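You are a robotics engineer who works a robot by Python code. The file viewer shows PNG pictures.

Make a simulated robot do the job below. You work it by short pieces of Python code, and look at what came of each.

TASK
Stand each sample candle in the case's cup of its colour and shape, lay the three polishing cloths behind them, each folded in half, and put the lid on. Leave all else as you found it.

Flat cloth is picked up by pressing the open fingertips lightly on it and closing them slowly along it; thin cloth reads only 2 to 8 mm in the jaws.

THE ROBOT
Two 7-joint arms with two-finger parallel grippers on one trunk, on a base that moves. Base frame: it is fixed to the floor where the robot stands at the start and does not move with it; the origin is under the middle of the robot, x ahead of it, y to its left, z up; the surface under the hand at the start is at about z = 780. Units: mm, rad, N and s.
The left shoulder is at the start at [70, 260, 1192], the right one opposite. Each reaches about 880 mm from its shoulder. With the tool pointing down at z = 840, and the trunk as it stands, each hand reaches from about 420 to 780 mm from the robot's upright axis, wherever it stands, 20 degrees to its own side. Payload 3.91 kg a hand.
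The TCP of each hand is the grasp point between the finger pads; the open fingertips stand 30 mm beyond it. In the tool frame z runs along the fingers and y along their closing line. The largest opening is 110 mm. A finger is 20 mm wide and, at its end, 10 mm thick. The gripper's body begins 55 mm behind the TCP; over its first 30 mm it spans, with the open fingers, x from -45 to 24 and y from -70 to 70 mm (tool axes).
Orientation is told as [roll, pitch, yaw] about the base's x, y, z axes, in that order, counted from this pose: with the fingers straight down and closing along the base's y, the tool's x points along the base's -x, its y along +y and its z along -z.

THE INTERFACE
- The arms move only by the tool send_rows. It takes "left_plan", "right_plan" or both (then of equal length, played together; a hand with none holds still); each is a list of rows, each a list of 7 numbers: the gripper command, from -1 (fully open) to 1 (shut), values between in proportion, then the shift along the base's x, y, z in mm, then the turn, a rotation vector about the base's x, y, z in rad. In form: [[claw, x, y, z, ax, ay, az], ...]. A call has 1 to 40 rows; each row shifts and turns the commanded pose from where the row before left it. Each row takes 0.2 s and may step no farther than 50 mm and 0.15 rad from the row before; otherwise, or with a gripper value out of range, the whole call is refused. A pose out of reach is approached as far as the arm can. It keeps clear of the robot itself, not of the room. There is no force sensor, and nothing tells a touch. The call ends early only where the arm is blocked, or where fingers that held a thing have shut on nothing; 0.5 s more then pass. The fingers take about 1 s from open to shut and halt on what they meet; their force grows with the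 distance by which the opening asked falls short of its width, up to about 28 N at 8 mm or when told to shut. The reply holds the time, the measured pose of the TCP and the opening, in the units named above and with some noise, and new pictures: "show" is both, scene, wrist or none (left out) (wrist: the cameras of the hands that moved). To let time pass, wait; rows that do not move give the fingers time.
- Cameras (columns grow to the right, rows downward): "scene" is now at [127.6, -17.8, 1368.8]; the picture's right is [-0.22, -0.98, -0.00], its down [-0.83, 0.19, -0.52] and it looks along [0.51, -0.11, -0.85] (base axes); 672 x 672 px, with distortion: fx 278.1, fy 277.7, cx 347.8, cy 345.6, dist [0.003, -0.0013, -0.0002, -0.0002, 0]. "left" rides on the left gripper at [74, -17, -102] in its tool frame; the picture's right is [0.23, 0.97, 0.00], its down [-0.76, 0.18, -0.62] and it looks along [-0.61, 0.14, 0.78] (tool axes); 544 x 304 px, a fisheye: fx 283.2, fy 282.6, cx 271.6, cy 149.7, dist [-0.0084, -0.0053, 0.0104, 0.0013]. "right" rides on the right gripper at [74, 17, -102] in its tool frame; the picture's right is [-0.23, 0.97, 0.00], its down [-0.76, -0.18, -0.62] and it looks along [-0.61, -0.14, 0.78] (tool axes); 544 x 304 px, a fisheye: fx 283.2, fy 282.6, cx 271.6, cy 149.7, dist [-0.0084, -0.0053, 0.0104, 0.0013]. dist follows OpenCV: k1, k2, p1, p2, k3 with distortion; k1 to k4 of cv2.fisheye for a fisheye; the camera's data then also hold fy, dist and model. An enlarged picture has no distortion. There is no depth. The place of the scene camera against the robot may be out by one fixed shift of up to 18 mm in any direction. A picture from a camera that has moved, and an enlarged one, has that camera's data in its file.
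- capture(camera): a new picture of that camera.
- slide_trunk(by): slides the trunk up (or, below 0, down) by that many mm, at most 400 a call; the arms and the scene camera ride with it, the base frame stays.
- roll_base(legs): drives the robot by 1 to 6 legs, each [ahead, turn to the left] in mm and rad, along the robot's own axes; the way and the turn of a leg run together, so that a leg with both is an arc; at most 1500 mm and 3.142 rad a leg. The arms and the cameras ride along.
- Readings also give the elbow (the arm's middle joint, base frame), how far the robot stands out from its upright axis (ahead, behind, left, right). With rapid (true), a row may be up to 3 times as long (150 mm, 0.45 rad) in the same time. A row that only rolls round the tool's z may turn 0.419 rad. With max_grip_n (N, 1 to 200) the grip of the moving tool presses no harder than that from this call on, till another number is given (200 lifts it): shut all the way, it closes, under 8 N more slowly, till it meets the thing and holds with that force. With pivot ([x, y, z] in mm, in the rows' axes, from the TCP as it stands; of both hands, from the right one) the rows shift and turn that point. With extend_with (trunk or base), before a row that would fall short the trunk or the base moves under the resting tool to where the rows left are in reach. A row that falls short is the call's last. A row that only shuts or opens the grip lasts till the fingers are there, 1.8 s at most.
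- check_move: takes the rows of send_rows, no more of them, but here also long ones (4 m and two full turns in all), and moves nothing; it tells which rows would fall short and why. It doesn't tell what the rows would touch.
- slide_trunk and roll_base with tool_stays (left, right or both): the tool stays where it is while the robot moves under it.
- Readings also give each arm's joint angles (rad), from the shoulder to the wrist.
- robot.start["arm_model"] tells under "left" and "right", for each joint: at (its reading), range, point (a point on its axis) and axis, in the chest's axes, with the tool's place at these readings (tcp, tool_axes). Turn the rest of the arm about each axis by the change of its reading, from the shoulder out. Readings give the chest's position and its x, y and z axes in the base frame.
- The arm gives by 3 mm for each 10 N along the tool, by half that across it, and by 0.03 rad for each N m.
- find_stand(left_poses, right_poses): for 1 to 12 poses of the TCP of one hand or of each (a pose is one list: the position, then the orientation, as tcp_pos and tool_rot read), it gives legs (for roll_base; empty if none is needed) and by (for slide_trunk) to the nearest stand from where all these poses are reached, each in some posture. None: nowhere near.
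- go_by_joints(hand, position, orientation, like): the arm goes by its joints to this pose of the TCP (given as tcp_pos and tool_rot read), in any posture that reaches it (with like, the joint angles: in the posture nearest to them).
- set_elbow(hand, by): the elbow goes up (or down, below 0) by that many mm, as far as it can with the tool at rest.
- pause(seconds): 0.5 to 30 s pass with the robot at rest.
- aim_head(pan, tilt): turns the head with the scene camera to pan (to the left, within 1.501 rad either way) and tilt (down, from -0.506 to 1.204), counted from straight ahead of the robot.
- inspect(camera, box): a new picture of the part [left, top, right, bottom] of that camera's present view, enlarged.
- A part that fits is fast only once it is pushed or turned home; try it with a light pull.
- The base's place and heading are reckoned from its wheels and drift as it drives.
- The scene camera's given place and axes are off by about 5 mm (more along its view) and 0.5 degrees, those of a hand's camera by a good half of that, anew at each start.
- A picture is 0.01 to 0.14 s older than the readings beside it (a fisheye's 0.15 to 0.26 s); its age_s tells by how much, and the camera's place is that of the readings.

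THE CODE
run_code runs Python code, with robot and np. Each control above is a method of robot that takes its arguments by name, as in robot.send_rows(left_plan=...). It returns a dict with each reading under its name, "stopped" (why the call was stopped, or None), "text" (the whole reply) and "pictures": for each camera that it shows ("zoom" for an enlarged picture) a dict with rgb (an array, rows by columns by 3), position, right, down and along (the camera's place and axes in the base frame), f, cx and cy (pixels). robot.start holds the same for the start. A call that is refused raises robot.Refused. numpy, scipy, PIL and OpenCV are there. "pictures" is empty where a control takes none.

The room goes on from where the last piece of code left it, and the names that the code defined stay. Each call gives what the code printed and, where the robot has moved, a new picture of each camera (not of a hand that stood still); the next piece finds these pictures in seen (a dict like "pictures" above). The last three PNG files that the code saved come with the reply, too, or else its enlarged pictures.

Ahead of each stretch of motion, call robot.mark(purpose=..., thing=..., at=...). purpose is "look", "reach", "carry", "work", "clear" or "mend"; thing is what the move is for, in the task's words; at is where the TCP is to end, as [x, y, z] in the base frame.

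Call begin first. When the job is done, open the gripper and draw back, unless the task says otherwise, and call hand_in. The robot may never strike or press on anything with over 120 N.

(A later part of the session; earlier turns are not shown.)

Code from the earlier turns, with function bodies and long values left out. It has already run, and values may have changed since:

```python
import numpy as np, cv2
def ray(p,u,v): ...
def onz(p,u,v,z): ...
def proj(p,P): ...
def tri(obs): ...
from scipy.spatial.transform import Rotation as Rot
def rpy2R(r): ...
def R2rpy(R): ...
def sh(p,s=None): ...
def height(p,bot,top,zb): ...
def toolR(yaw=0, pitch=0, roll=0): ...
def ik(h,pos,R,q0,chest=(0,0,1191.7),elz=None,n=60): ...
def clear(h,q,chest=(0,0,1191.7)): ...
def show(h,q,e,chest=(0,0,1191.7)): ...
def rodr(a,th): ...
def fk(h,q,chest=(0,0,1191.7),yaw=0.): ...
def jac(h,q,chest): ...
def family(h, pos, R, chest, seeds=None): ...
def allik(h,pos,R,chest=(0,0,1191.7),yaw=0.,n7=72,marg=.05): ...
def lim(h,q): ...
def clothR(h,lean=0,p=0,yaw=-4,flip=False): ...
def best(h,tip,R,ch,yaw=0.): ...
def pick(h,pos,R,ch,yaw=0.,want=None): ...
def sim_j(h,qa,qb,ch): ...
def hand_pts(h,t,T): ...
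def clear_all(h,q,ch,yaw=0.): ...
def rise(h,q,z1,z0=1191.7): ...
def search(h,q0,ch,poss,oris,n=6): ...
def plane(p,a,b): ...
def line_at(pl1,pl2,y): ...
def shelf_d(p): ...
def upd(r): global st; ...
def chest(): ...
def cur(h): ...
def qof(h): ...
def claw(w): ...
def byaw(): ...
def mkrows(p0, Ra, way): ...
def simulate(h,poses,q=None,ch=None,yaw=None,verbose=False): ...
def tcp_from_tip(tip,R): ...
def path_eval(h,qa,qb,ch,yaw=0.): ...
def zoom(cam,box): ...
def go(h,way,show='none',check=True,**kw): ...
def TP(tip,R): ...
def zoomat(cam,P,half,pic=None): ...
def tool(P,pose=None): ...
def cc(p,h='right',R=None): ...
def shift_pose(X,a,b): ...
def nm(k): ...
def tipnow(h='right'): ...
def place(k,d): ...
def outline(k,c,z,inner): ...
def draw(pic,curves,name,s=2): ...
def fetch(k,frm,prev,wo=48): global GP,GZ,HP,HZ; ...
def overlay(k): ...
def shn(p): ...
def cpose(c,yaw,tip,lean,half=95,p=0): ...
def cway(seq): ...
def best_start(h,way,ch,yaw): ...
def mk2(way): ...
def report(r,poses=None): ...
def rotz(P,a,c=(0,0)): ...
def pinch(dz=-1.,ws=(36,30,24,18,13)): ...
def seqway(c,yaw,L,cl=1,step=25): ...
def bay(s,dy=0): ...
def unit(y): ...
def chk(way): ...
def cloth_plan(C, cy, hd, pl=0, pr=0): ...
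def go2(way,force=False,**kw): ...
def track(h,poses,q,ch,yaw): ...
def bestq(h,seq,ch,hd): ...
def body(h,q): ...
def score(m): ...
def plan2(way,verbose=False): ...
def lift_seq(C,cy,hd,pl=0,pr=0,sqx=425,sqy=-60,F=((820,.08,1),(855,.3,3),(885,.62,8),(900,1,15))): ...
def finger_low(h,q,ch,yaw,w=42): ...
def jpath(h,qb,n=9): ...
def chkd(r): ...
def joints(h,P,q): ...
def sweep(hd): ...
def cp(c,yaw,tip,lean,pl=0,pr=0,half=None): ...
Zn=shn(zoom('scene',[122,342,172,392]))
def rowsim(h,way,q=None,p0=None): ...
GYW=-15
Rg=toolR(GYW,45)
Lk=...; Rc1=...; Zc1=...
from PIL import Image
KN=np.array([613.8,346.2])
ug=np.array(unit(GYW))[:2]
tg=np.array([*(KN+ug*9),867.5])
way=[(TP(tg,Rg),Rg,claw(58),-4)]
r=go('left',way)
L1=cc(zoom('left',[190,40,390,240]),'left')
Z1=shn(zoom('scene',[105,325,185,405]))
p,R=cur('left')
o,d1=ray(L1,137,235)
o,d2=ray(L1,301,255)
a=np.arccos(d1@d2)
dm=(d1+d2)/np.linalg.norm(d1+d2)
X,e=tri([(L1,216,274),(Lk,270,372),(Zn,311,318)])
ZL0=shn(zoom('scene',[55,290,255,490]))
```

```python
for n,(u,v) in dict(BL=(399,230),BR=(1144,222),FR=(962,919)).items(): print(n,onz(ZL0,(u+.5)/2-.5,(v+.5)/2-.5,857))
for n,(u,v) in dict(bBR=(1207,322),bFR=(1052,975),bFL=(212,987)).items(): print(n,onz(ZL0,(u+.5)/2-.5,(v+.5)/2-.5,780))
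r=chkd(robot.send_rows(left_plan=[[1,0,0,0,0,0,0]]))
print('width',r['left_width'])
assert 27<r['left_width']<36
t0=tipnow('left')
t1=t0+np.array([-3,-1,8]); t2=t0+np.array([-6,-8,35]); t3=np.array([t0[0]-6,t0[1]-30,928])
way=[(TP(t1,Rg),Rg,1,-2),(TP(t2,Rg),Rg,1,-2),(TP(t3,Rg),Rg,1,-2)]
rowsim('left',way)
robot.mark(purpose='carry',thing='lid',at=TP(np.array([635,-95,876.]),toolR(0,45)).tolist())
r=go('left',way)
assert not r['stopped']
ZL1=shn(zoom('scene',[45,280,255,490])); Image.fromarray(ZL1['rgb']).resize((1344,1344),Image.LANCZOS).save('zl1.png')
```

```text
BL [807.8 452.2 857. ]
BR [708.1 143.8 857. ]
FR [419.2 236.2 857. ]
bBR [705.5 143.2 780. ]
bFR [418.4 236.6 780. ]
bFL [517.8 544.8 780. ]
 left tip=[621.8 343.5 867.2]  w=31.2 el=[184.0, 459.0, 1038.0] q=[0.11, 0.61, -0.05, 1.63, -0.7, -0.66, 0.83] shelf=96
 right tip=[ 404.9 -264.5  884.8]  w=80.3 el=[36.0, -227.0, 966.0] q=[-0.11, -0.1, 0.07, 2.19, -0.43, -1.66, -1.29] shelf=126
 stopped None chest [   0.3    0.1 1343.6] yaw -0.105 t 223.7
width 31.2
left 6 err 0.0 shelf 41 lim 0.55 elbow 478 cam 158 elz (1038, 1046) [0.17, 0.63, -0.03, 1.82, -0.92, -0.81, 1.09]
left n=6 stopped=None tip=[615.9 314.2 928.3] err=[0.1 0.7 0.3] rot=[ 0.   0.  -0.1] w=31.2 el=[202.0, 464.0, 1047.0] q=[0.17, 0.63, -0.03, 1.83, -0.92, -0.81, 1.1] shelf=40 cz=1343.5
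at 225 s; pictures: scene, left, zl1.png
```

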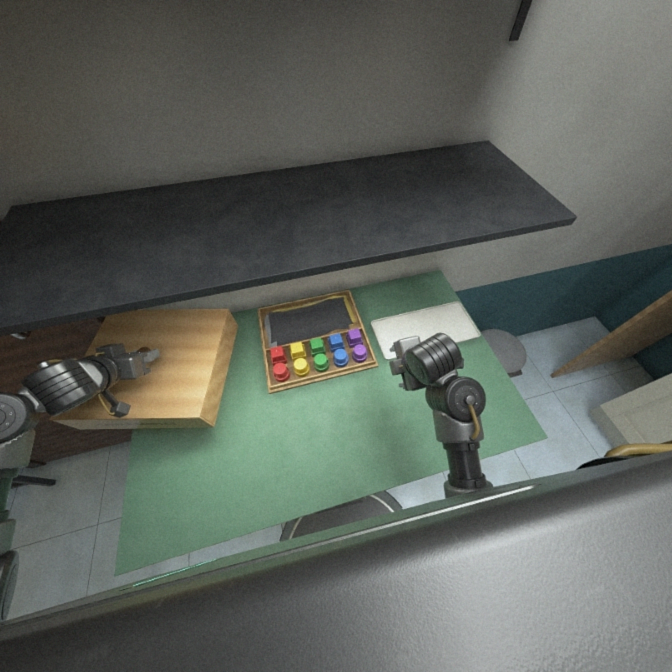

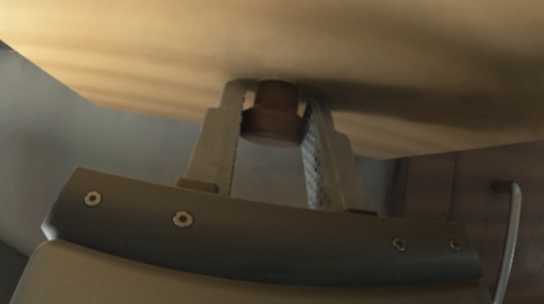

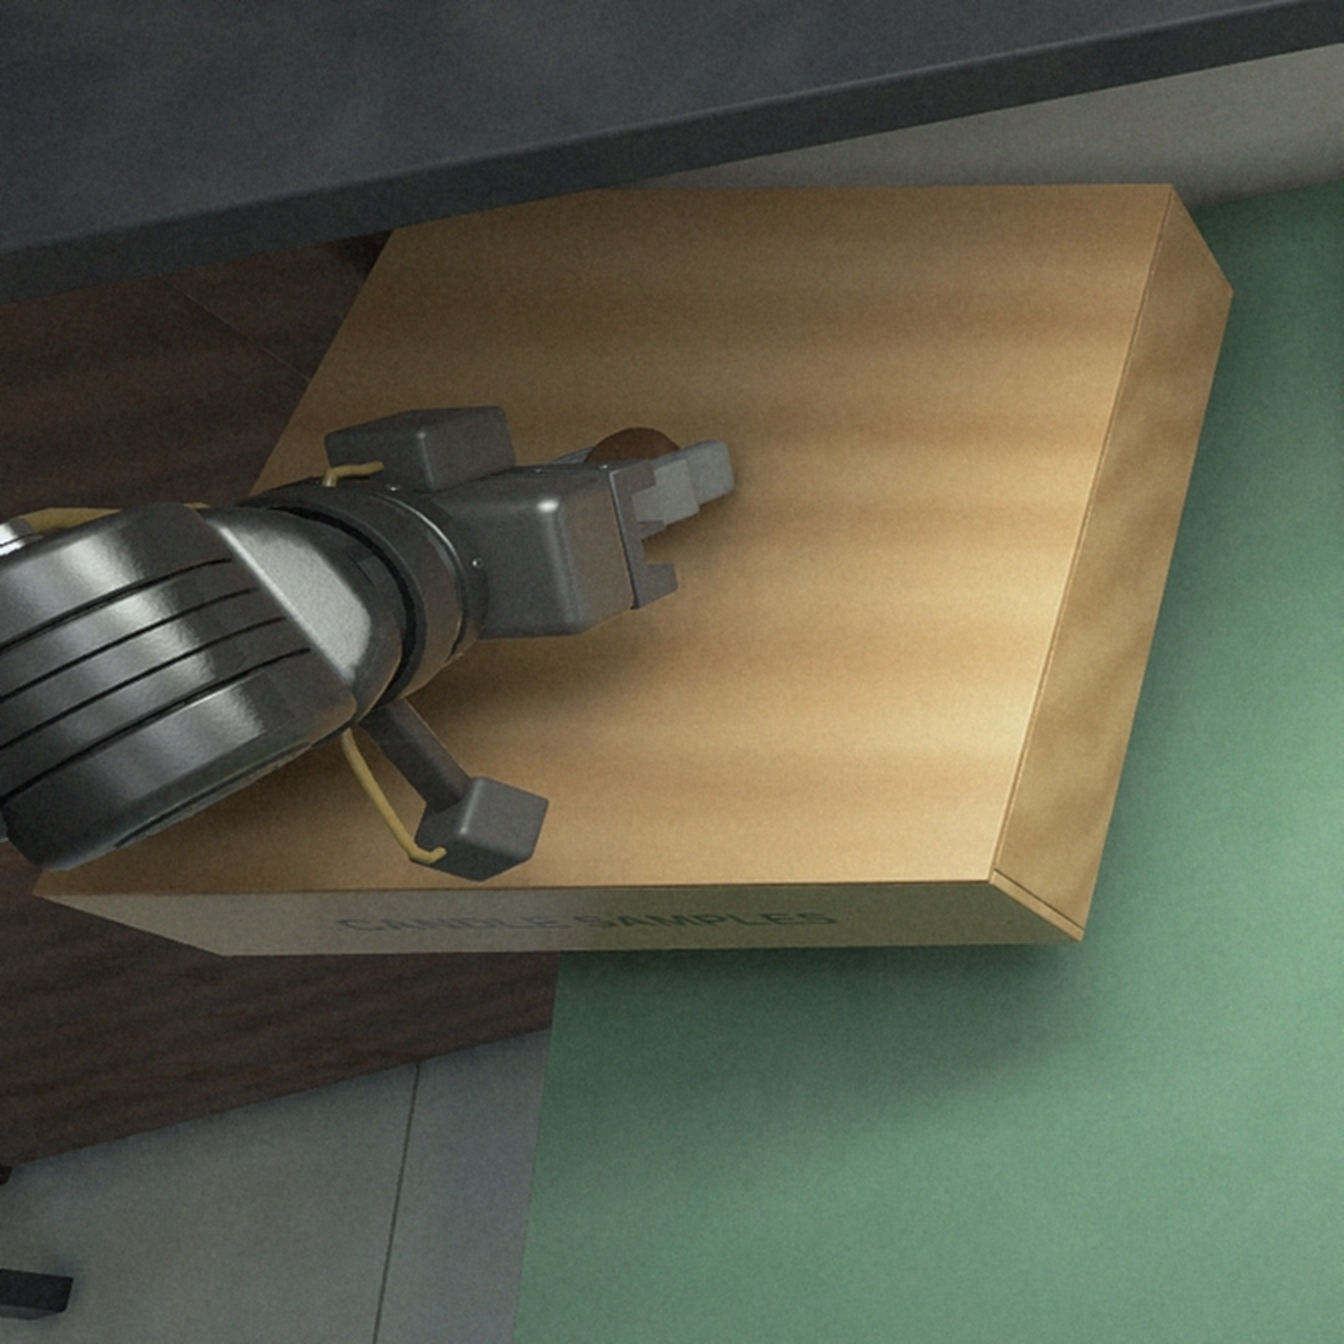

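```python
from scipy.optimize import least_squares
HX,HY,HH=151.6,162.2,76
def lidpts(x,names,dims=None):
    hx,hy,hh=dims or (HX,HY,HH)
    Rm=Rot.from_euler('xyz',x[3:6],degrees=True).as_matrix(); out=[]
    for n in names:
        b=n.startswith('b'); m=n[1:] if b else n
        out.append(x[:3]+Rm@np.array([hx if m[0]=='B' else -hx, hy if m[1]=='L' else -hy, -hh if b else 0]))
    return np.array(out)
def fitlid(obs,x0):
    def res(x): return np.concatenate([(proj(p,lidpts(x,[n]))[0]-[u,v]) for p,n,u,v in obs])
    s=least_squares(res,x0); return s.x,res(s.x)
h2=lambda p,d:[(p,n,(u+.5)/2-.5,(v+.5)/2-.5) for n,(u,v) in d.items()]
x0,e=fitlid(h2(ZL0,dict(BL=(399,230),BR=(1144,222),FR=(962,919),bBR=(1207,322),bFR=(1052,975),bFL=(212,987))),np.array([613,345,857,0,0,-18.]));print(x0.round(2),e)
x1,e=fitlid(h2(ZL1,dict(FL=(32,891),BR=(1172,183),FR=(989,881),bBR=(1233,291),bFR=(1081,941),bFL=(224,955))),np.array([613,315,917,0,0,-18.]));print(x1.round(2),e)
print(lidpts(x1,['bFL','bFR','bBR','bBL']))
p,R=cur('left')
Lf=cc(robot.capture(camera='left')['pictures']['left'],'left')
Za=cc(zoom('left',[60,70,120,130]),'left'); Zb=cc(zoom('left',[355,125,415,185]),'left')
Image.fromarray(np.hstack([Za['rgb'],Zb['rgb']])).save('ab.png'); print(Za['rgb'].shape)
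print(proj(Za,lidpts(x1,['BR'])),proj(Zb,lidpts(x1,['BL'])))
```

```text
[612.7 344.3 856.5  -0.1  -0.  -17.9] [ 0.4  1.2  0.7  0.7  0.   0.9 -0.5 -1.9  0.  -0.7 -0.7 -0.5]
[607.  314.2 917.9  -0.3   0.1 -17.9] [ 1.8  1.7  0.9  0.9 -0.6 -0.5  0.5 -1.5 -0.5 -0.2 -2.1 -0.7]
[[512.3 514.9 841.5]
 [412.6 206.2 843.1]
 [701.1 113.  842.3]
 [800.8 421.7 840.7]]
(544, 544, 3)
[[352.  325.9]] [[194.4 296.7]]
at 225 s; pictures: ab.png
```

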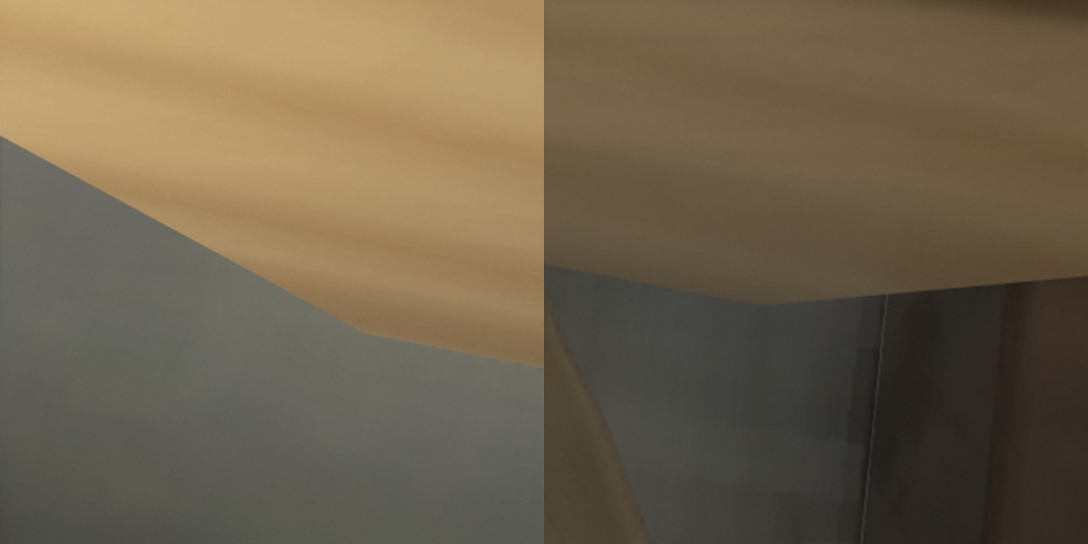

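```python
t0=tipnow('left'); T1=np.array([634.3,-93.5,933]); Y1=-0.25
N=14; way=[]
for i in range(1,N+1):
    s=i/N; sm=0.5*(s*s*(3-2*s))+0.5*s
    a=min(1,sm/0.7); a=a*a*(3-2*a)*.5+a*.5
    b=np.clip((sm-0.25)/0.75,0,1)
    t=np.array([t0[0]+(T1[0]-t0[0])*b, t0[1]+(T1[1]-t0[1])*sm, t0[2]+(T1[2]-t0[2])*min(1,sm*6)])
    Rr=toolR(GYW+(Y1-GYW)*a,45); way.append((TP(t,Rr),Rr,1,-1))
    xx=x1.copy(); xx[5]+= (Y1-GYW)*a; xx[:3]=t-Rot.from_euler('z',(Y1-GYW)*a,degrees=True).apply(t0-x1[:3])
    P=lidpts(xx,['bFR','bBR','bBL']); print(t.round(0),P.round(0).tolist())
rows,poses,qe=rowsim('left',way)
print(robot.check_move(left_plan=rows)['text'][:400])
pr,Rr_=cur('right'); print(pr,Rr_, [ (pr+Rr_@np.array([a,b,c])).round(0).tolist() for a in(-45,24) for b in(-70,70) for c in (-55,)], pr+Rr_@np.array([74,17,-102]))
```

```text
[616. 297. 929.] [[414.0, 187.0, 844.0], [703.0, 96.0, 844.0], [800.0, 406.0, 842.0]]
[616. 274. 931.] [[415.0, 161.0, 846.0], [706.0, 75.0, 845.0], [798.0, 386.0, 844.0]]
[616. 246. 933.] [[418.0, 129.0, 848.0], [711.0, 50.0, 847.0], [795.0, 363.0, 845.0]]
[616. 216. 933.] [[422.0, 92.0, 848.0], [717.0, 22.0, 847.0], [792.0, 337.0, 845.0]]
[618. 182. 933.] [[428.0, 51.0, 848.0], [726.0, -8.0, 847.0], [789.0, 310.0, 845.0]]
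[620. 147. 933.] [[436.0, 8.0, 848.0], [735.0, -39.0, 847.0], [786.0, 282.0, 845.0]]
[622. 110. 933.] [[444.0, -35.0, 848.0], [745.0, -70.0, 847.0], [783.0, 252.0, 845.0]]
[624.  74. 933.] [[451.0, -77.0, 848.0], [753.0, -103.0, 847.0], [780.0, 221.0, 845.0]]
[626.  39. 933.] [[456.0, -117.0, 848.0], [759.0, -135.0, 847.0], [779.0, 189.0, 845.0]]
[628.   5. 933.] [[459.0, -151.0, 848.0], [762.0, -168.0, 847.0], [780.0, 156.0, 845.0]]
[630. -26. 933.] [[461.0, -182.0, 848.0], [764.0, -199.0, 847.0], [782.0, 125.0, 845.0]]
[632. -53. 933.] [[463.0, -209.0, 848.0], [766.0, -226.0, 847.0], [783.0, 98.0, 845.0]]
[633. -76. 933.] [[464.0, -232.0, 848.0], [767.0, -249.0, 847.0], [785.0, 75.0, 845.0]]
[634. -94. 933.] [[465.0, -250.0, 848.0], [768.0, -266.0, 847.0], [786.0, 58.0, 845.0]]
left 14 err 0.0 shelf 27 lim 0.41 elbow 331 cam 133 elz (1012, 1082) [0.78, 0.01, -1.25, 1.37, 0.14, -1.43, 1.18]
every row is in reach
[ 393.3 -263.9  912. ] [[-0.1 -0.9  0.4]
 [-1.   0.1 -0. ]
 [-0.  -0.4 -0.9]] [[438.0, -222.0, 991.0], [310.0, -213.0, 934.0], [433.0, -291.0, 991.0], [306.0, -282.0, 934.0]] [ 331.2 -334.1  998. ]
at 225 s; pictures: scene
```

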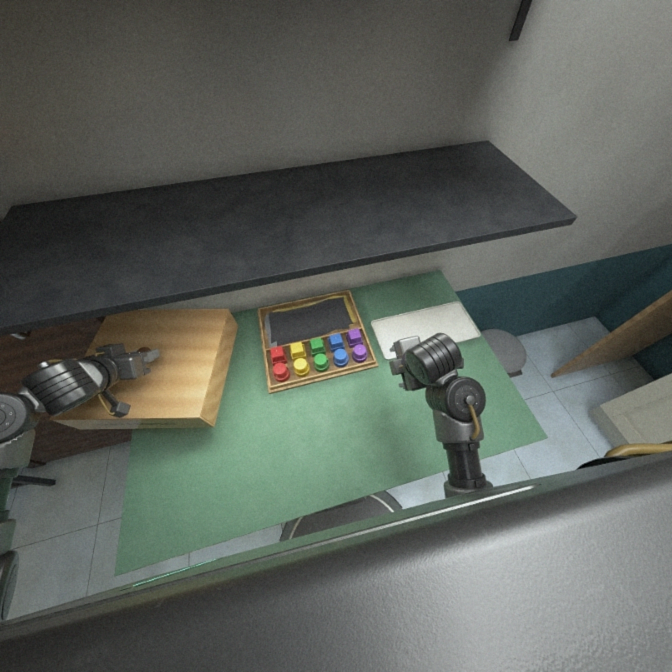

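```python
robot.mark(purpose='carry',thing='lid',at=TP(np.array([634.3,-93.5,875.]),toolR(Y1,45)).tolist())
r=go('left',way)
assert not r['stopped']
ZL2=shn(zoom('scene',[235,255,395,415])); Image.fromarray(ZL2['rgb']).resize((1344,1344),Image.LANCZOS).save('zl2.png')
RR=cc(robot.capture(camera='right')['pictures']['right'],'right'); Image.fromarray(RR['rgb']).resize((1360,760),Image.LANCZOS).save('rr.png')
```

```text
left n=14 stopped=None tip=[633.8 -94.4 932.3] err=[-0.5 -0.8 -0.7] rot=[ 0.1  0.  -0.4] w=31.2 el=[367.0, 197.0, 1082.0] q=[0.78, 0.01, -1.25, 1.37, 0.14, -1.42, 1.18] shelf=27 cz=1343.8
at 229 s; pictures: scene, left, zl2.png, rr.png
```

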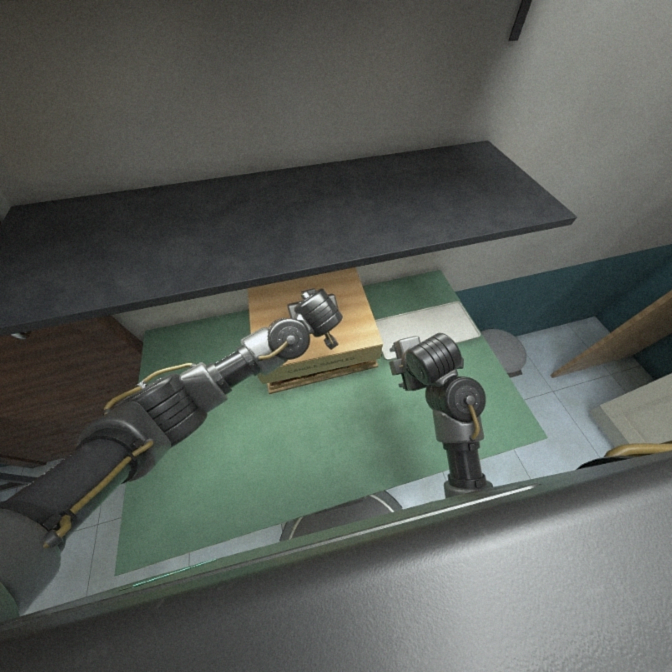

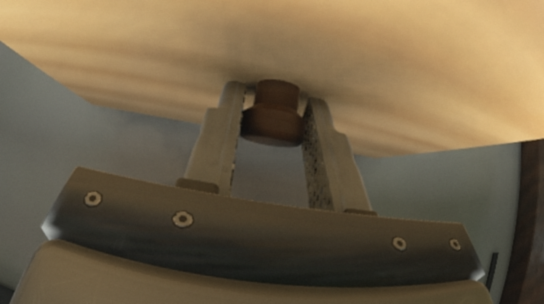

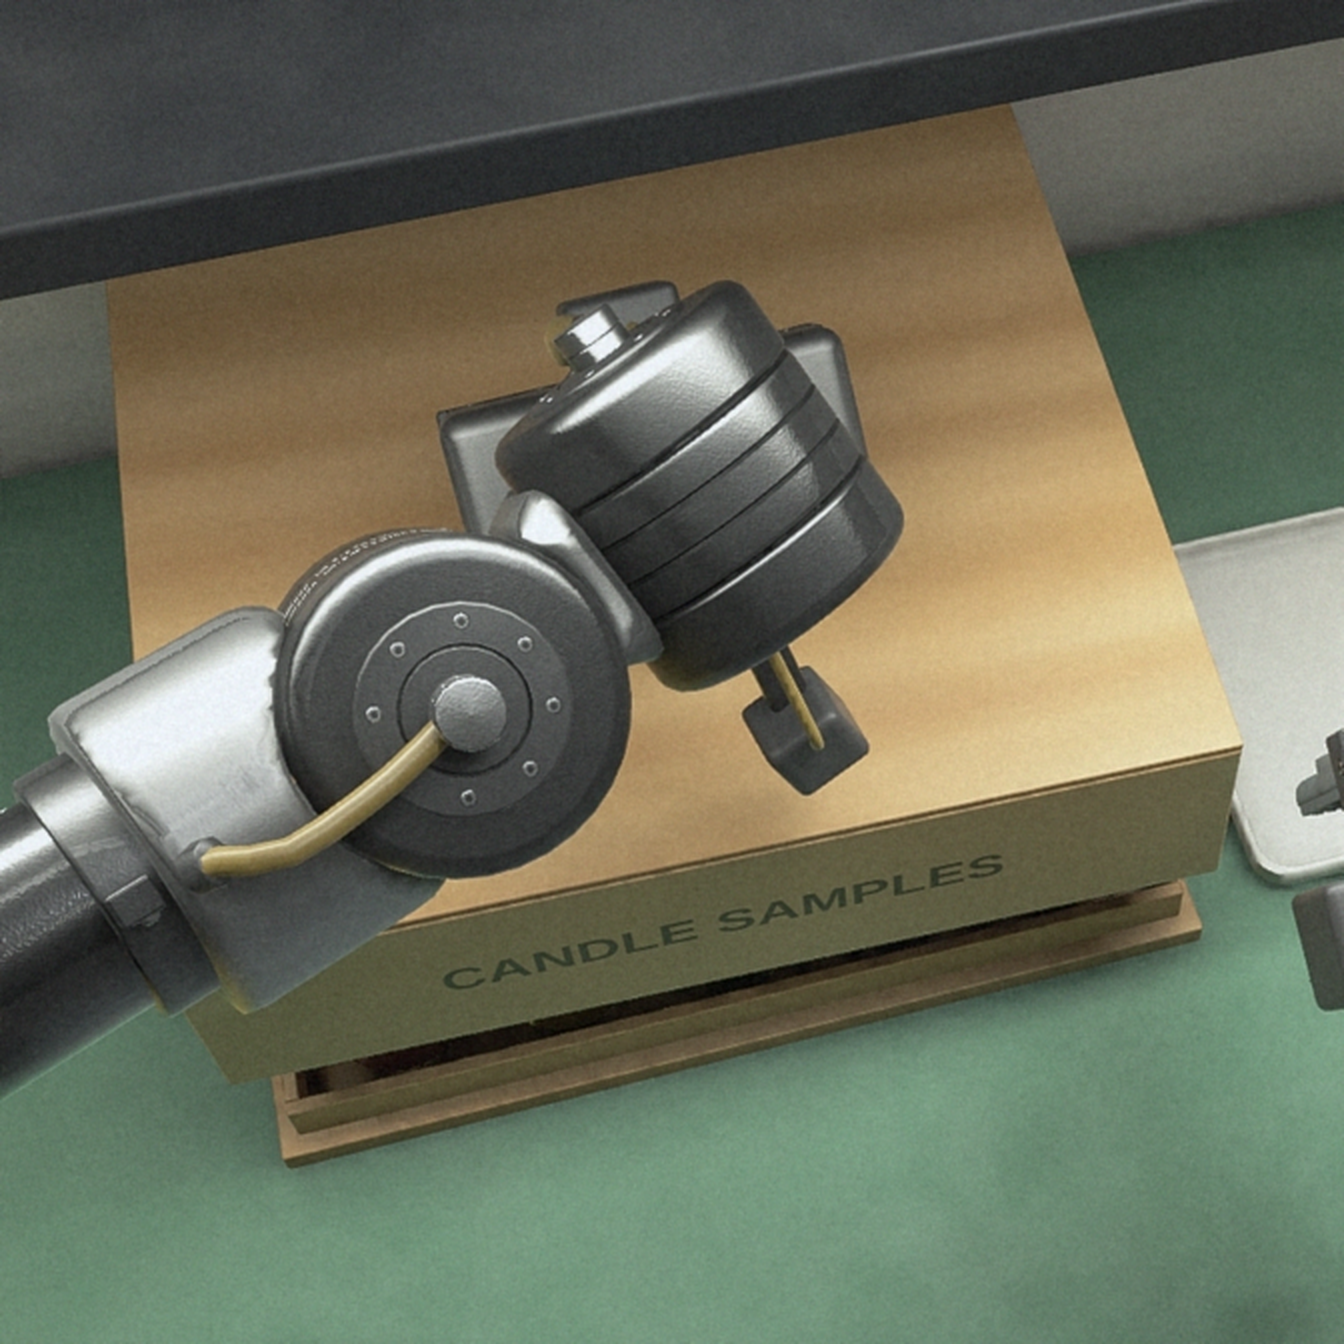

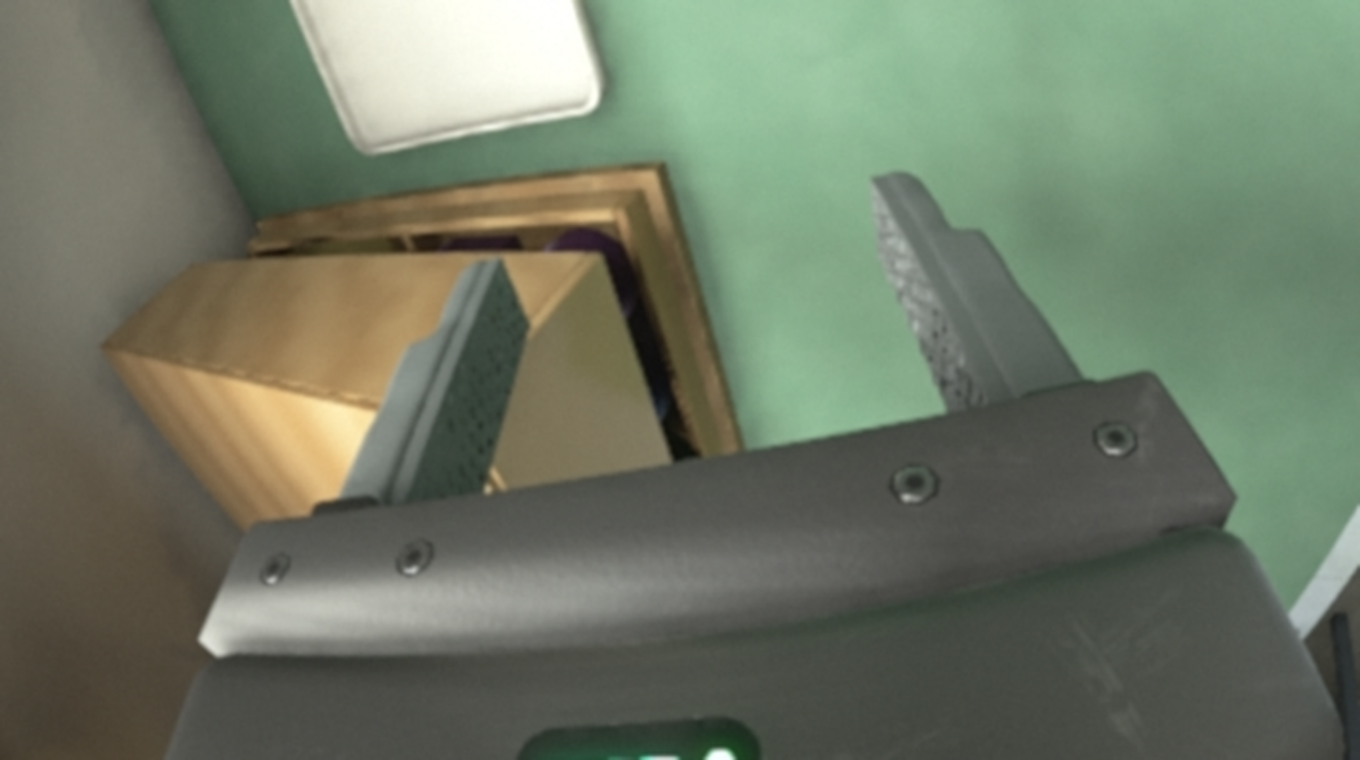

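```python
def corner_views():
    A=shn(zoom('scene',[250,355,295,400])); B=shn(zoom('scene',[350,335,395,380]))
    C=cc(zoom('right',[200,50,300,150]),'right'); D=cc(zoom('right',[30,65,130,165]),'right')
    Image.fromarray(np.hstack([A['rgb'],B['rgb']])).save('sab.png'); Image.fromarray(np.hstack([C['rgb'],D['rgb']])).save('rcd.png')
    print(A['rgb'].shape,C['rgb'].shape)
    return A,B,C,D
A2,B2,C2,D2=corner_views()
```

```text
(672, 672, 3) (544, 544, 3)
at 229 s; pictures: sab.png, rcd.png
```

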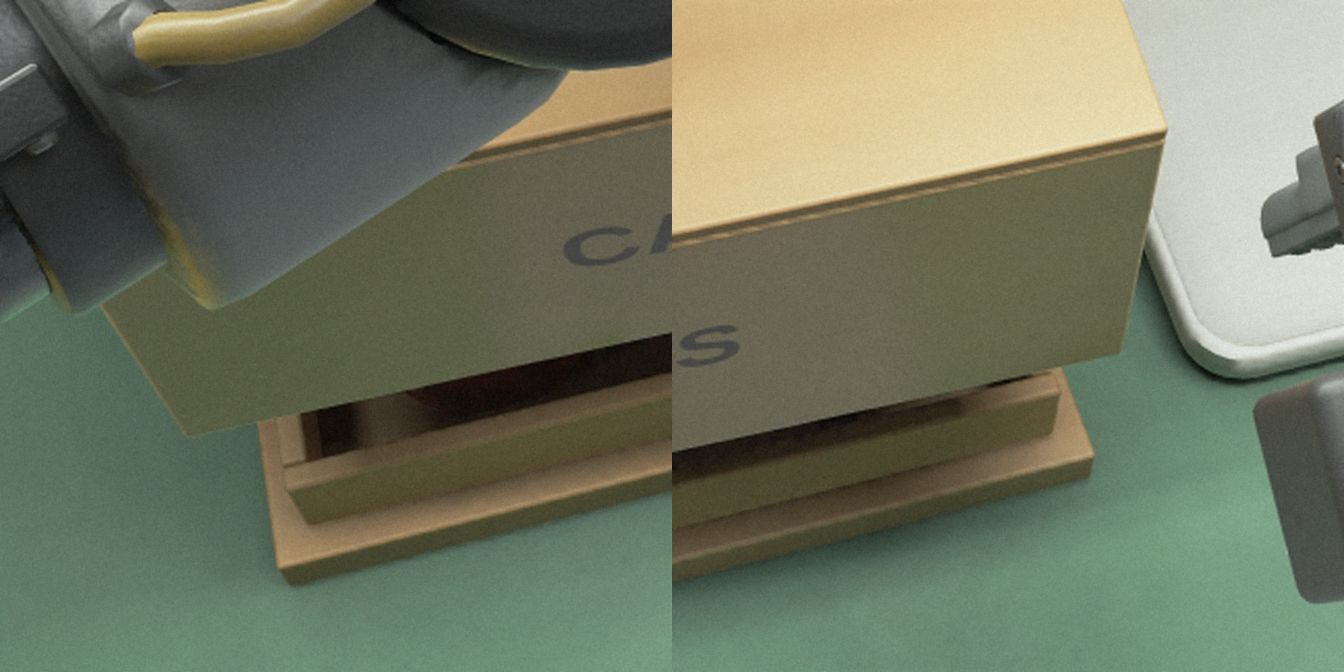

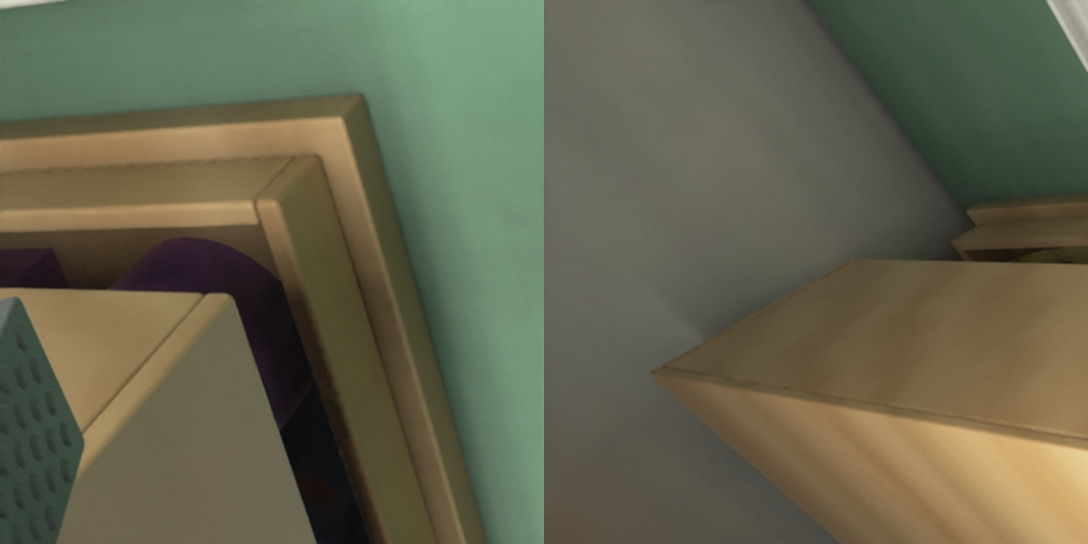

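```python
def casept(c,n):
    # c: x,y,yaw,px,py,wx,wy,zl,zw,z0
    k,m=n.split(':'); hx,hy=(c[3],c[4]) if k[0]=='p' else (c[5],c[6]); z={'pt':c[7],'pb':c[9],'wt':c[8],'wb':c[7]}[k]
    return np.array([c[0],c[1],z])+Rot.from_euler('z',c[2],degrees=True).apply([hx if m[0]=='B' else -hx, hy if m[1]=='L' else -hy,0])
def adj(p,d):
    q=dict(p); Rr=Rot.from_rotvec(np.radians(d[3:6])); q['position']=np.array(p['position'])+d[:3]
    for k in('right','down','along'): q[k]=Rr.apply(np.array(p[k]))
    return q
CO=[(A2,'s','pt:FL',279,569),(A2,'s','pb:FL',291,586),(A2,'s','wt:FL',286,487),(A2,'s','wb:FL',309,524),
    (B2,'s','pt:FR',1095-672,457),(B2,'s','pb:FR',1090-672,477),(B2,'s','wt:FR',1059-672,392),(B2,'s','wb:FR',1053-672,433),
    (C2,'r','pt:FR',344,117),(C2,'r','pb:FR',361,93),(C2,'r','wt:FR',276,198),(C2,'r','wb:FR',319,154),
    (D2,'r','pt:BR',967-544,211),(D2,'r','wt:BR',951-544,242),
    (Zc1,'s','wt:BL',49,136),(Zc1,'s','wt:BR',485,47),(Zc1,'s','wt:FR',613,385),(Zc1,'s','wt:FL',101,511),(Zc1,'s','pt:BL',45,148)]
LO=[(A2,'s','bFL',187,436),(B2,'s','bFR',1121-672,353),(B2,'s','FR',1167-672,130),(C2,'r','bFR',232,294),(D2,'r','bBR',852-544,260),(D2,'r','BR',650-544,373)]
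def joint(LO,x0,extra=None):
    c0=np.array([625.6,-95.8,-3.15,149,161.5,142,155,788,807,780])
    def res(v):
        c,x,dm,dr=v[:10],v[10:16],v[16:19],v[19:25]; out=[]
        def e(p,cam,P,u,v_):
            q=adj(p,dr) if cam=='r' else p; dist=np.linalg.norm(P-q['position'])
            return (proj(q,P)[0]-[u,v_])*dist/q['f']/0.4
        for p,cam,n,u,v_ in CO: out+=list(e(p,cam,casept(c,n),u,v_))
        for p,cam,n,u,v_ in LO: out+=list(e(p,cam,lidpts(x,[n],tuple(dm))[0],u,v_))
        out+=list((dm-[HX,HY,HH])/1.0)+list(dr[:3]/3)+list(dr[3:]/0.4)+[(c[9]-780)/1.]
        out+=[(x[3]+0.3)/0.5,(x[4]-0.1)/0.5]
        return np.array(out)
    s=least_squares(res,np.r_[c0,x0,HX,HY,HH,np.zeros(6)]); v=s.x
    cov=np.linalg.inv(s.jac.T@s.jac)
    c,x,dm=v[:10],v[10:16],v[16:19]
    print('case',c.round(2).tolist());print('lid',x.round(2).tolist(),dm.round(1),'rcam',v[19:].round(2).tolist(),'rms',np.sqrt(np.mean(s.fun**2)).round(2),'max',np.abs(s.fun).max().round(1))
    P=lidpts(x,['bFL','bFR','bBR','bBL'],tuple(dm)); print('rim z',P[:,2],'rim centre - case',P.mean(0)[:2]-c[:2],'dyaw',round(x[5]-c[2],2),'sd',np.sqrt(np.diag(cov))[10:16].round(2).tolist())
    return c,x,dm,v[19:]
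c,x2,dm,dr=joint(LO,np.array([625,-96,922,0,0,-3.5]))
```

```text
case [624.55, -95.66, -3.21, 150.96, 161.29, 143.38, 154.64, 788.47, 807.38, 779.78]
lid [622.12, -97.45, 923.21, -0.19, -0.16, -4.98] [150.7 161.2  78.3] rcam [-4.63, -1.19, 1.56, -0.02, -0.04, -0.46] rms 1.21 max 5.2
rim z [844.  845.1 845.9 844.8] rim centre - case [-2.2 -2.1] dyaw -1.76 sd [1.0, 0.33, 1.01, 0.19, 0.13, 0.09]
at 229 s; pictures: none, as the robot has not moved
```

```python
Za2=cc(zoom('left',[60,70,120,130]),'left'); Zb2=cc(zoom('left',[355,125,415,185]),'left')
Image.fromarray(np.hstack([Za2['rgb'],Zb2['rgb']])).save('ab.png')
print(proj(Za2,lidpts(x2,['BR'],tuple(dm))),proj(Zb2,lidpts(x2,['BL'],tuple(dm))))
for p,cam,n,u,v in CO: print(cam,n,(proj(adj(p,dr) if cam=='r' else p,casept(c,n))[0]-[u,v]).round(1))
for p,cam,n,u,v in LO: print('lid',cam,n,(proj(adj(p,dr) if cam=='r' else p,lidpts(x2,[n],tuple(dm))[0])[0]-[u,v]).round(1))
Pl=lidpts(x2,['FL','FR','BR','BL','FL','bFL','bFR','FR'],tuple(dm))
Pc=np.array([casept(c,'pt:'+n) for n in ['FL','FR','BR','BL','FL']])
draw(ZL2,[(Pl,(255,0,0)),(Pc,(0,255,255))],'ov.png')
```

```text
[[294.4 318.5]] [[155.  301.3]]
s pt:FL [-0.1 -1.4]
s pb:FL [-1.  -1.2]
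s wt:FL [-0.9 -4.2]
s wb:FL [ 0.3 -1.9]
s pt:FR [-0.5 -0.7]
s pb:FR [ 0.4 -0.7]
s wt:FR [-0.4 -5.6]
s wb:FR [-2.6 -1.5]
r pt:FR [ 0.4 -1.9]
r pb:FR [3.1 0.8]
r wt:FR [-3.5  3.5]
r wb:FR [-0.7 -2.5]
r pt:BR [-0.2 -0.3]
r wt:BR [0.1 0.5]
s wt:BL [-0.2  0.8]
s wt:BR [ 0.6 -0.8]
s wt:FR [-0.   2.7]
s wt:FL [0.4 3.4]
s pt:BL [ 0.5 -0.2]
lid s bFL [-0.3  0.6]
lid s bFR [ 0.7 -2. ]
lid s FR [-0.4  0.3]
lid r bFR [1.8 0.5]
lid r bBR [-0.3  0.3]
lid r BR [ 0.1 -0.4]
at 229 s; pictures: ab.png, ov.png
```

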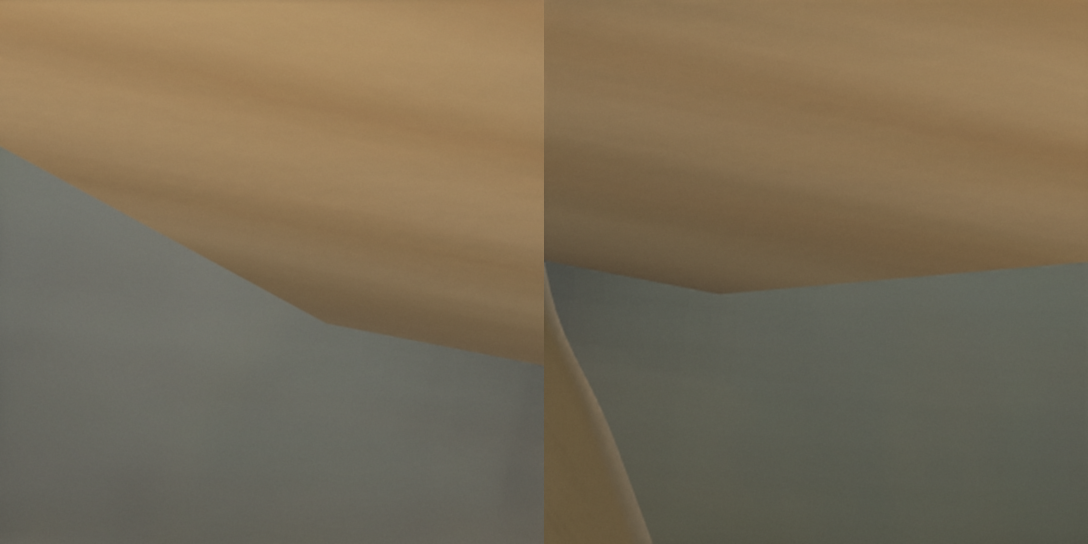

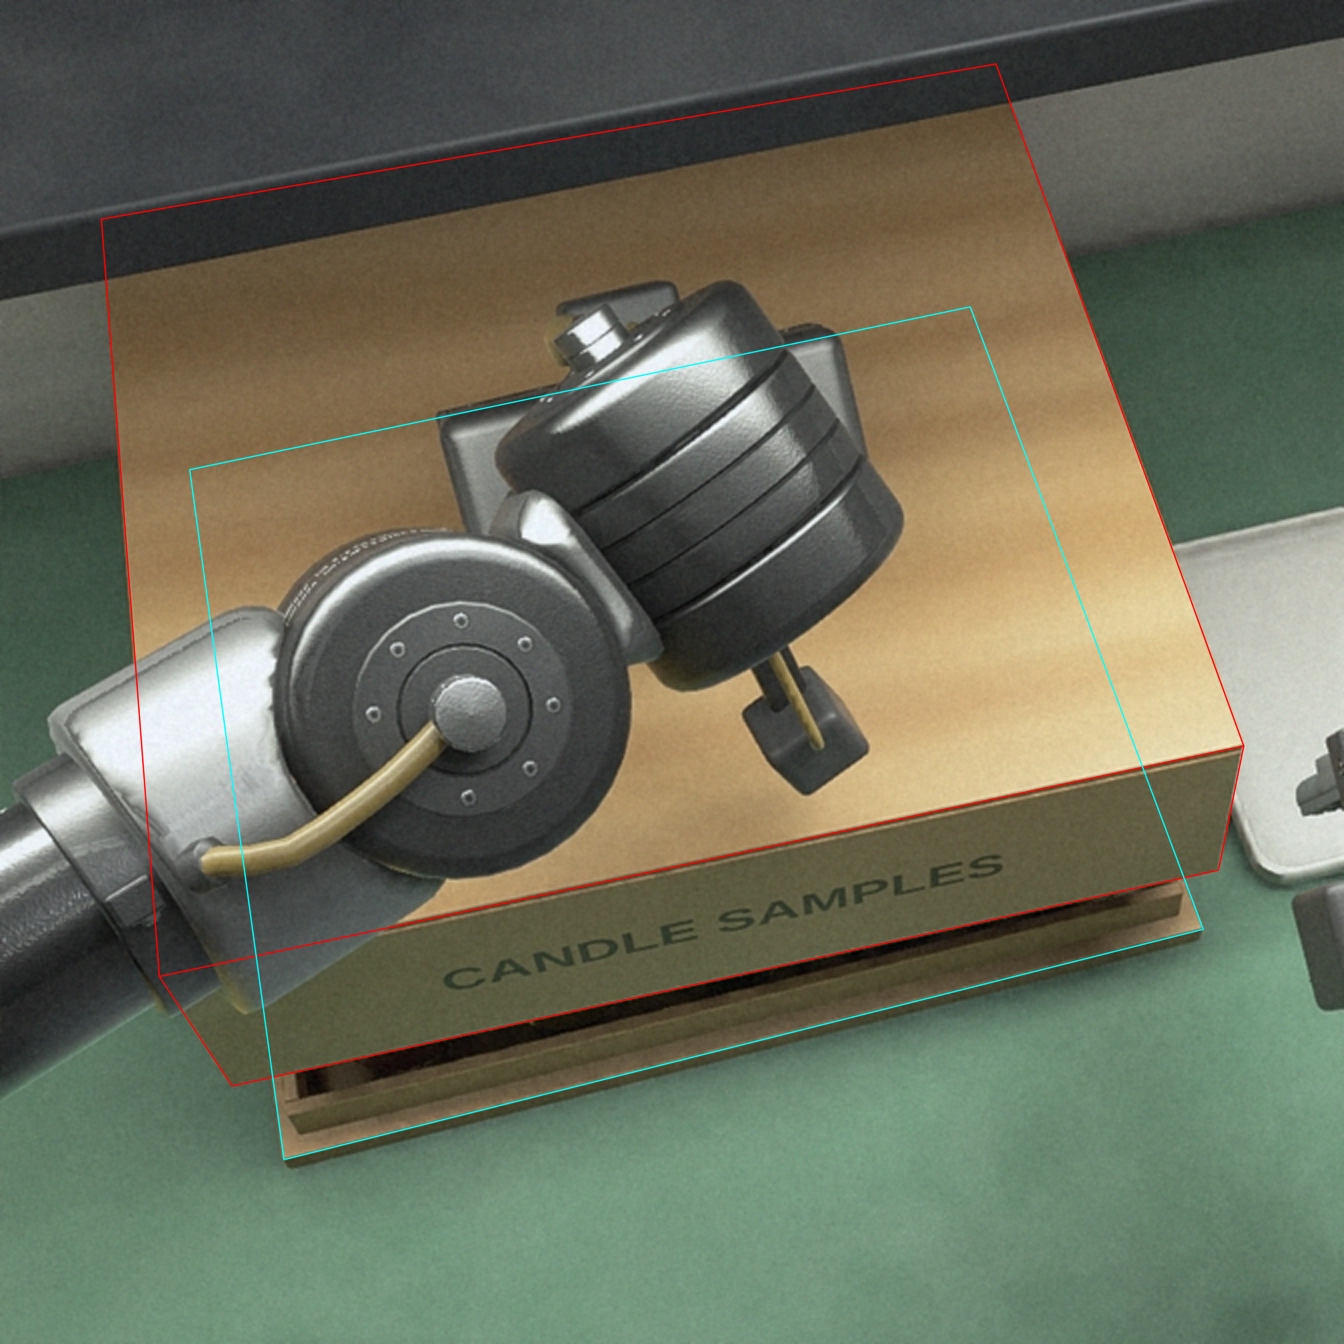

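```python
t0=tipnow('left'); p,R=cur('left')
Rn=Rot.from_euler('z',1.8,degrees=True).as_matrix()@R
tn=t0+np.array([2.2,2.4,-31])
Rm_=Rot.from_euler('z',1.4,degrees=True).as_matrix()@R
way=[(TP(t0+np.array([1.8,1.9,-14]),Rm_),Rm_,1,-2),(TP(tn,Rn),Rn,1,-2)]
rowsim('left',way)
r=go('left',way); assert not r['stopped']
A3,B3,C3,D3=corner_views()
```

```text
left 4 err 0.0 shelf 34 lim 0.39 elbow 323 cam 139 elz (1079, 1081) [0.77, -0.01, -1.29, 1.27, 0.17, -1.36, 1.22]
left n=4 stopped=None tip=[636.2 -92.  901.1] err=[ 0.2 -0.1 -0.2] rot=[-0.1 -0.   0.5] w=31.2 el=[362.0, 190.0, 1079.0] q=[0.77, -0.01, -1.3, 1.27, 0.18, -1.36, 1.22] shelf=58 cz=1343.8
(672, 672, 3) (544, 544, 3)
at 230 s; pictures: scene, left, sab.png, rcd.png
```

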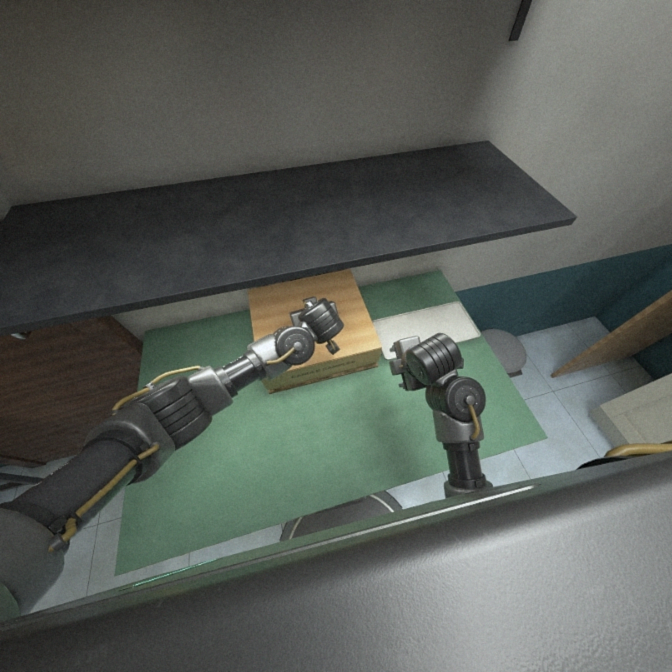

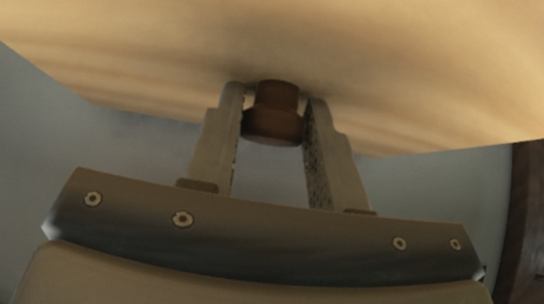

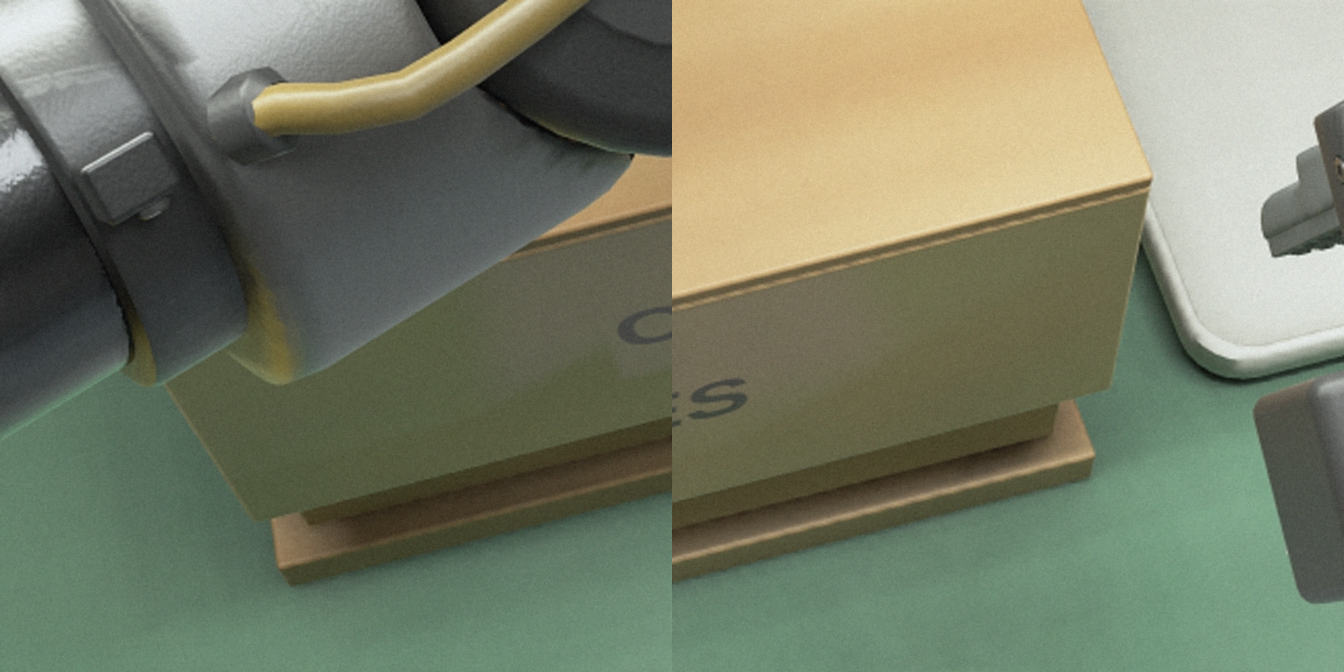

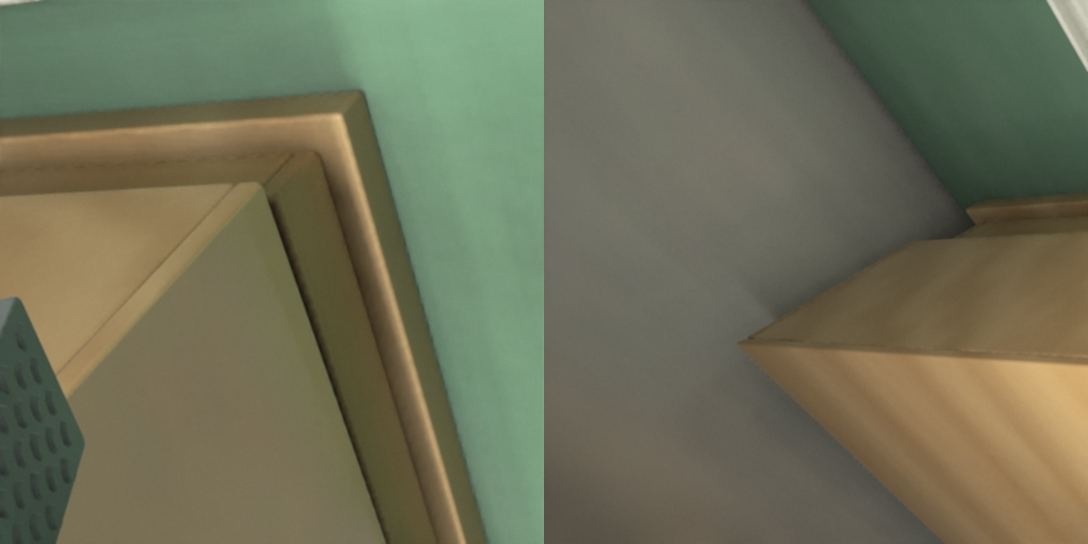

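```python
CO=[(A3,'s','pt:FL',279,569),(A3,'s','pb:FL',291,586),(A3,'s','wb:FL',309,524),
    (B3,'s','pt:FR',1095-672,457),(B3,'s','pb:FR',1090-672,477),(B3,'s','wb:FR',1053-672,433),
    (C3,'r','pt:FR',343,114),(C3,'r','pb:FR',361,90),(C3,'r','wb:FR',318,151),
    (D3,'r','pt:BR',967-544,210),
    (Zc1,'s','wt:BL',49,136),(Zc1,'s','wt:BR',485,47),(Zc1,'s','wt:FR',613,386),(Zc1,'s','wt:FL',101,513),(Zc1,'s','pt:BL',45,148)]
LO=[(A3,'s','bFL',256,521),(B3,'s','bFR',1110-672,387),(B3,'s','FR',1152-672,178),(C3,'r','bFR',262,182),(D3,'r','bBR',917-544,241),(D3,'r','BR',738-544,344)]
HX,HY,HH=151,161.4,78
c,x3,dm,dr=joint(LO,np.array([625,-96,892,0,0,-3.2]))
for p,cam,n,u,v in CO: print(cam,n,(proj(adj(p,dr) if cam=='r' else p,casept(c,n))[0]-[u,v]).round(1))
for p,cam,n,u,v in LO: print('lid',cam,n,(proj(adj(p,dr) if cam=='r' else p,lidpts(x3,[n],tuple(dm))[0])[0]-[u,v]).round(1))
P=lidpts(x3,['bFL','bFR','bBR','bBL'],tuple(dm)); Pc=np.array([casept(c,'pt:'+n) for n in ['FL','FR','BR','BL']]); print(P-Pc)
ZL3=shn(zoom('scene',[235,255,395,415]))
draw(ZL3,[(lidpts(x3,['FL','FR','BR','BL','FL','bFL','bFR','FR'],tuple(dm)),(255,0,0))],'ov.png')
```

```text
case [624.13, -95.62, -3.21, 150.74, 161.29, 143.02, 154.47, 788.53, 808.6, 779.79]
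lid [623.2, -95.3, 894.16, -0.42, -0.19, -2.82] [150.  160.9  79.3] rcam [-5.08, 1.12, -1.66, -0.1, -0.42, -0.61] rms 0.78 max 2.1
rim z [813.2 815.6 816.6 814.2] rim centre - case [-0.7 -0.3] dyaw 0.39 sd [1.03, 0.32, 1.07, 0.19, 0.16, 0.09]
s pt:FL [-0.3 -0. ]
s pb:FL [-1.1  0.3]
s wb:FL [ 1.  -1.4]
s pt:FR [-0.2  0.2]
s pb:FR [0.7 0.3]
s wb:FR [-3.4 -1. ]
r pt:FR [-0.8 -0.9]
r pb:FR [1.5 1.6]
r wb:FR [-2.4 -0. ]
r pt:BR [-0.2 -0.1]
s wt:BL [-0.3  0.5]
s wt:BR [ 0.6 -1.2]
s wt:FR [-0.1  0.8]
s wt:FL [0.2 0.7]
s pt:BL [0.6 0.5]
lid s bFL [-0.2 -0.1]
lid s bFR [ 0.6 -0.5]
lid s FR [-0.3 -2.3]
lid r bFR [ 3.5 -0.5]
lid r bBR [-0.5  0.3]
lid r BR [ 0.4 -0.3]
[[-1.1 -1.6 24.7]
 [ 1.1 -1.  27. ]
 [-0.3  1.1 28. ]
 [-2.5  0.5 25.7]]
at 230 s; pictures: ov.png
```

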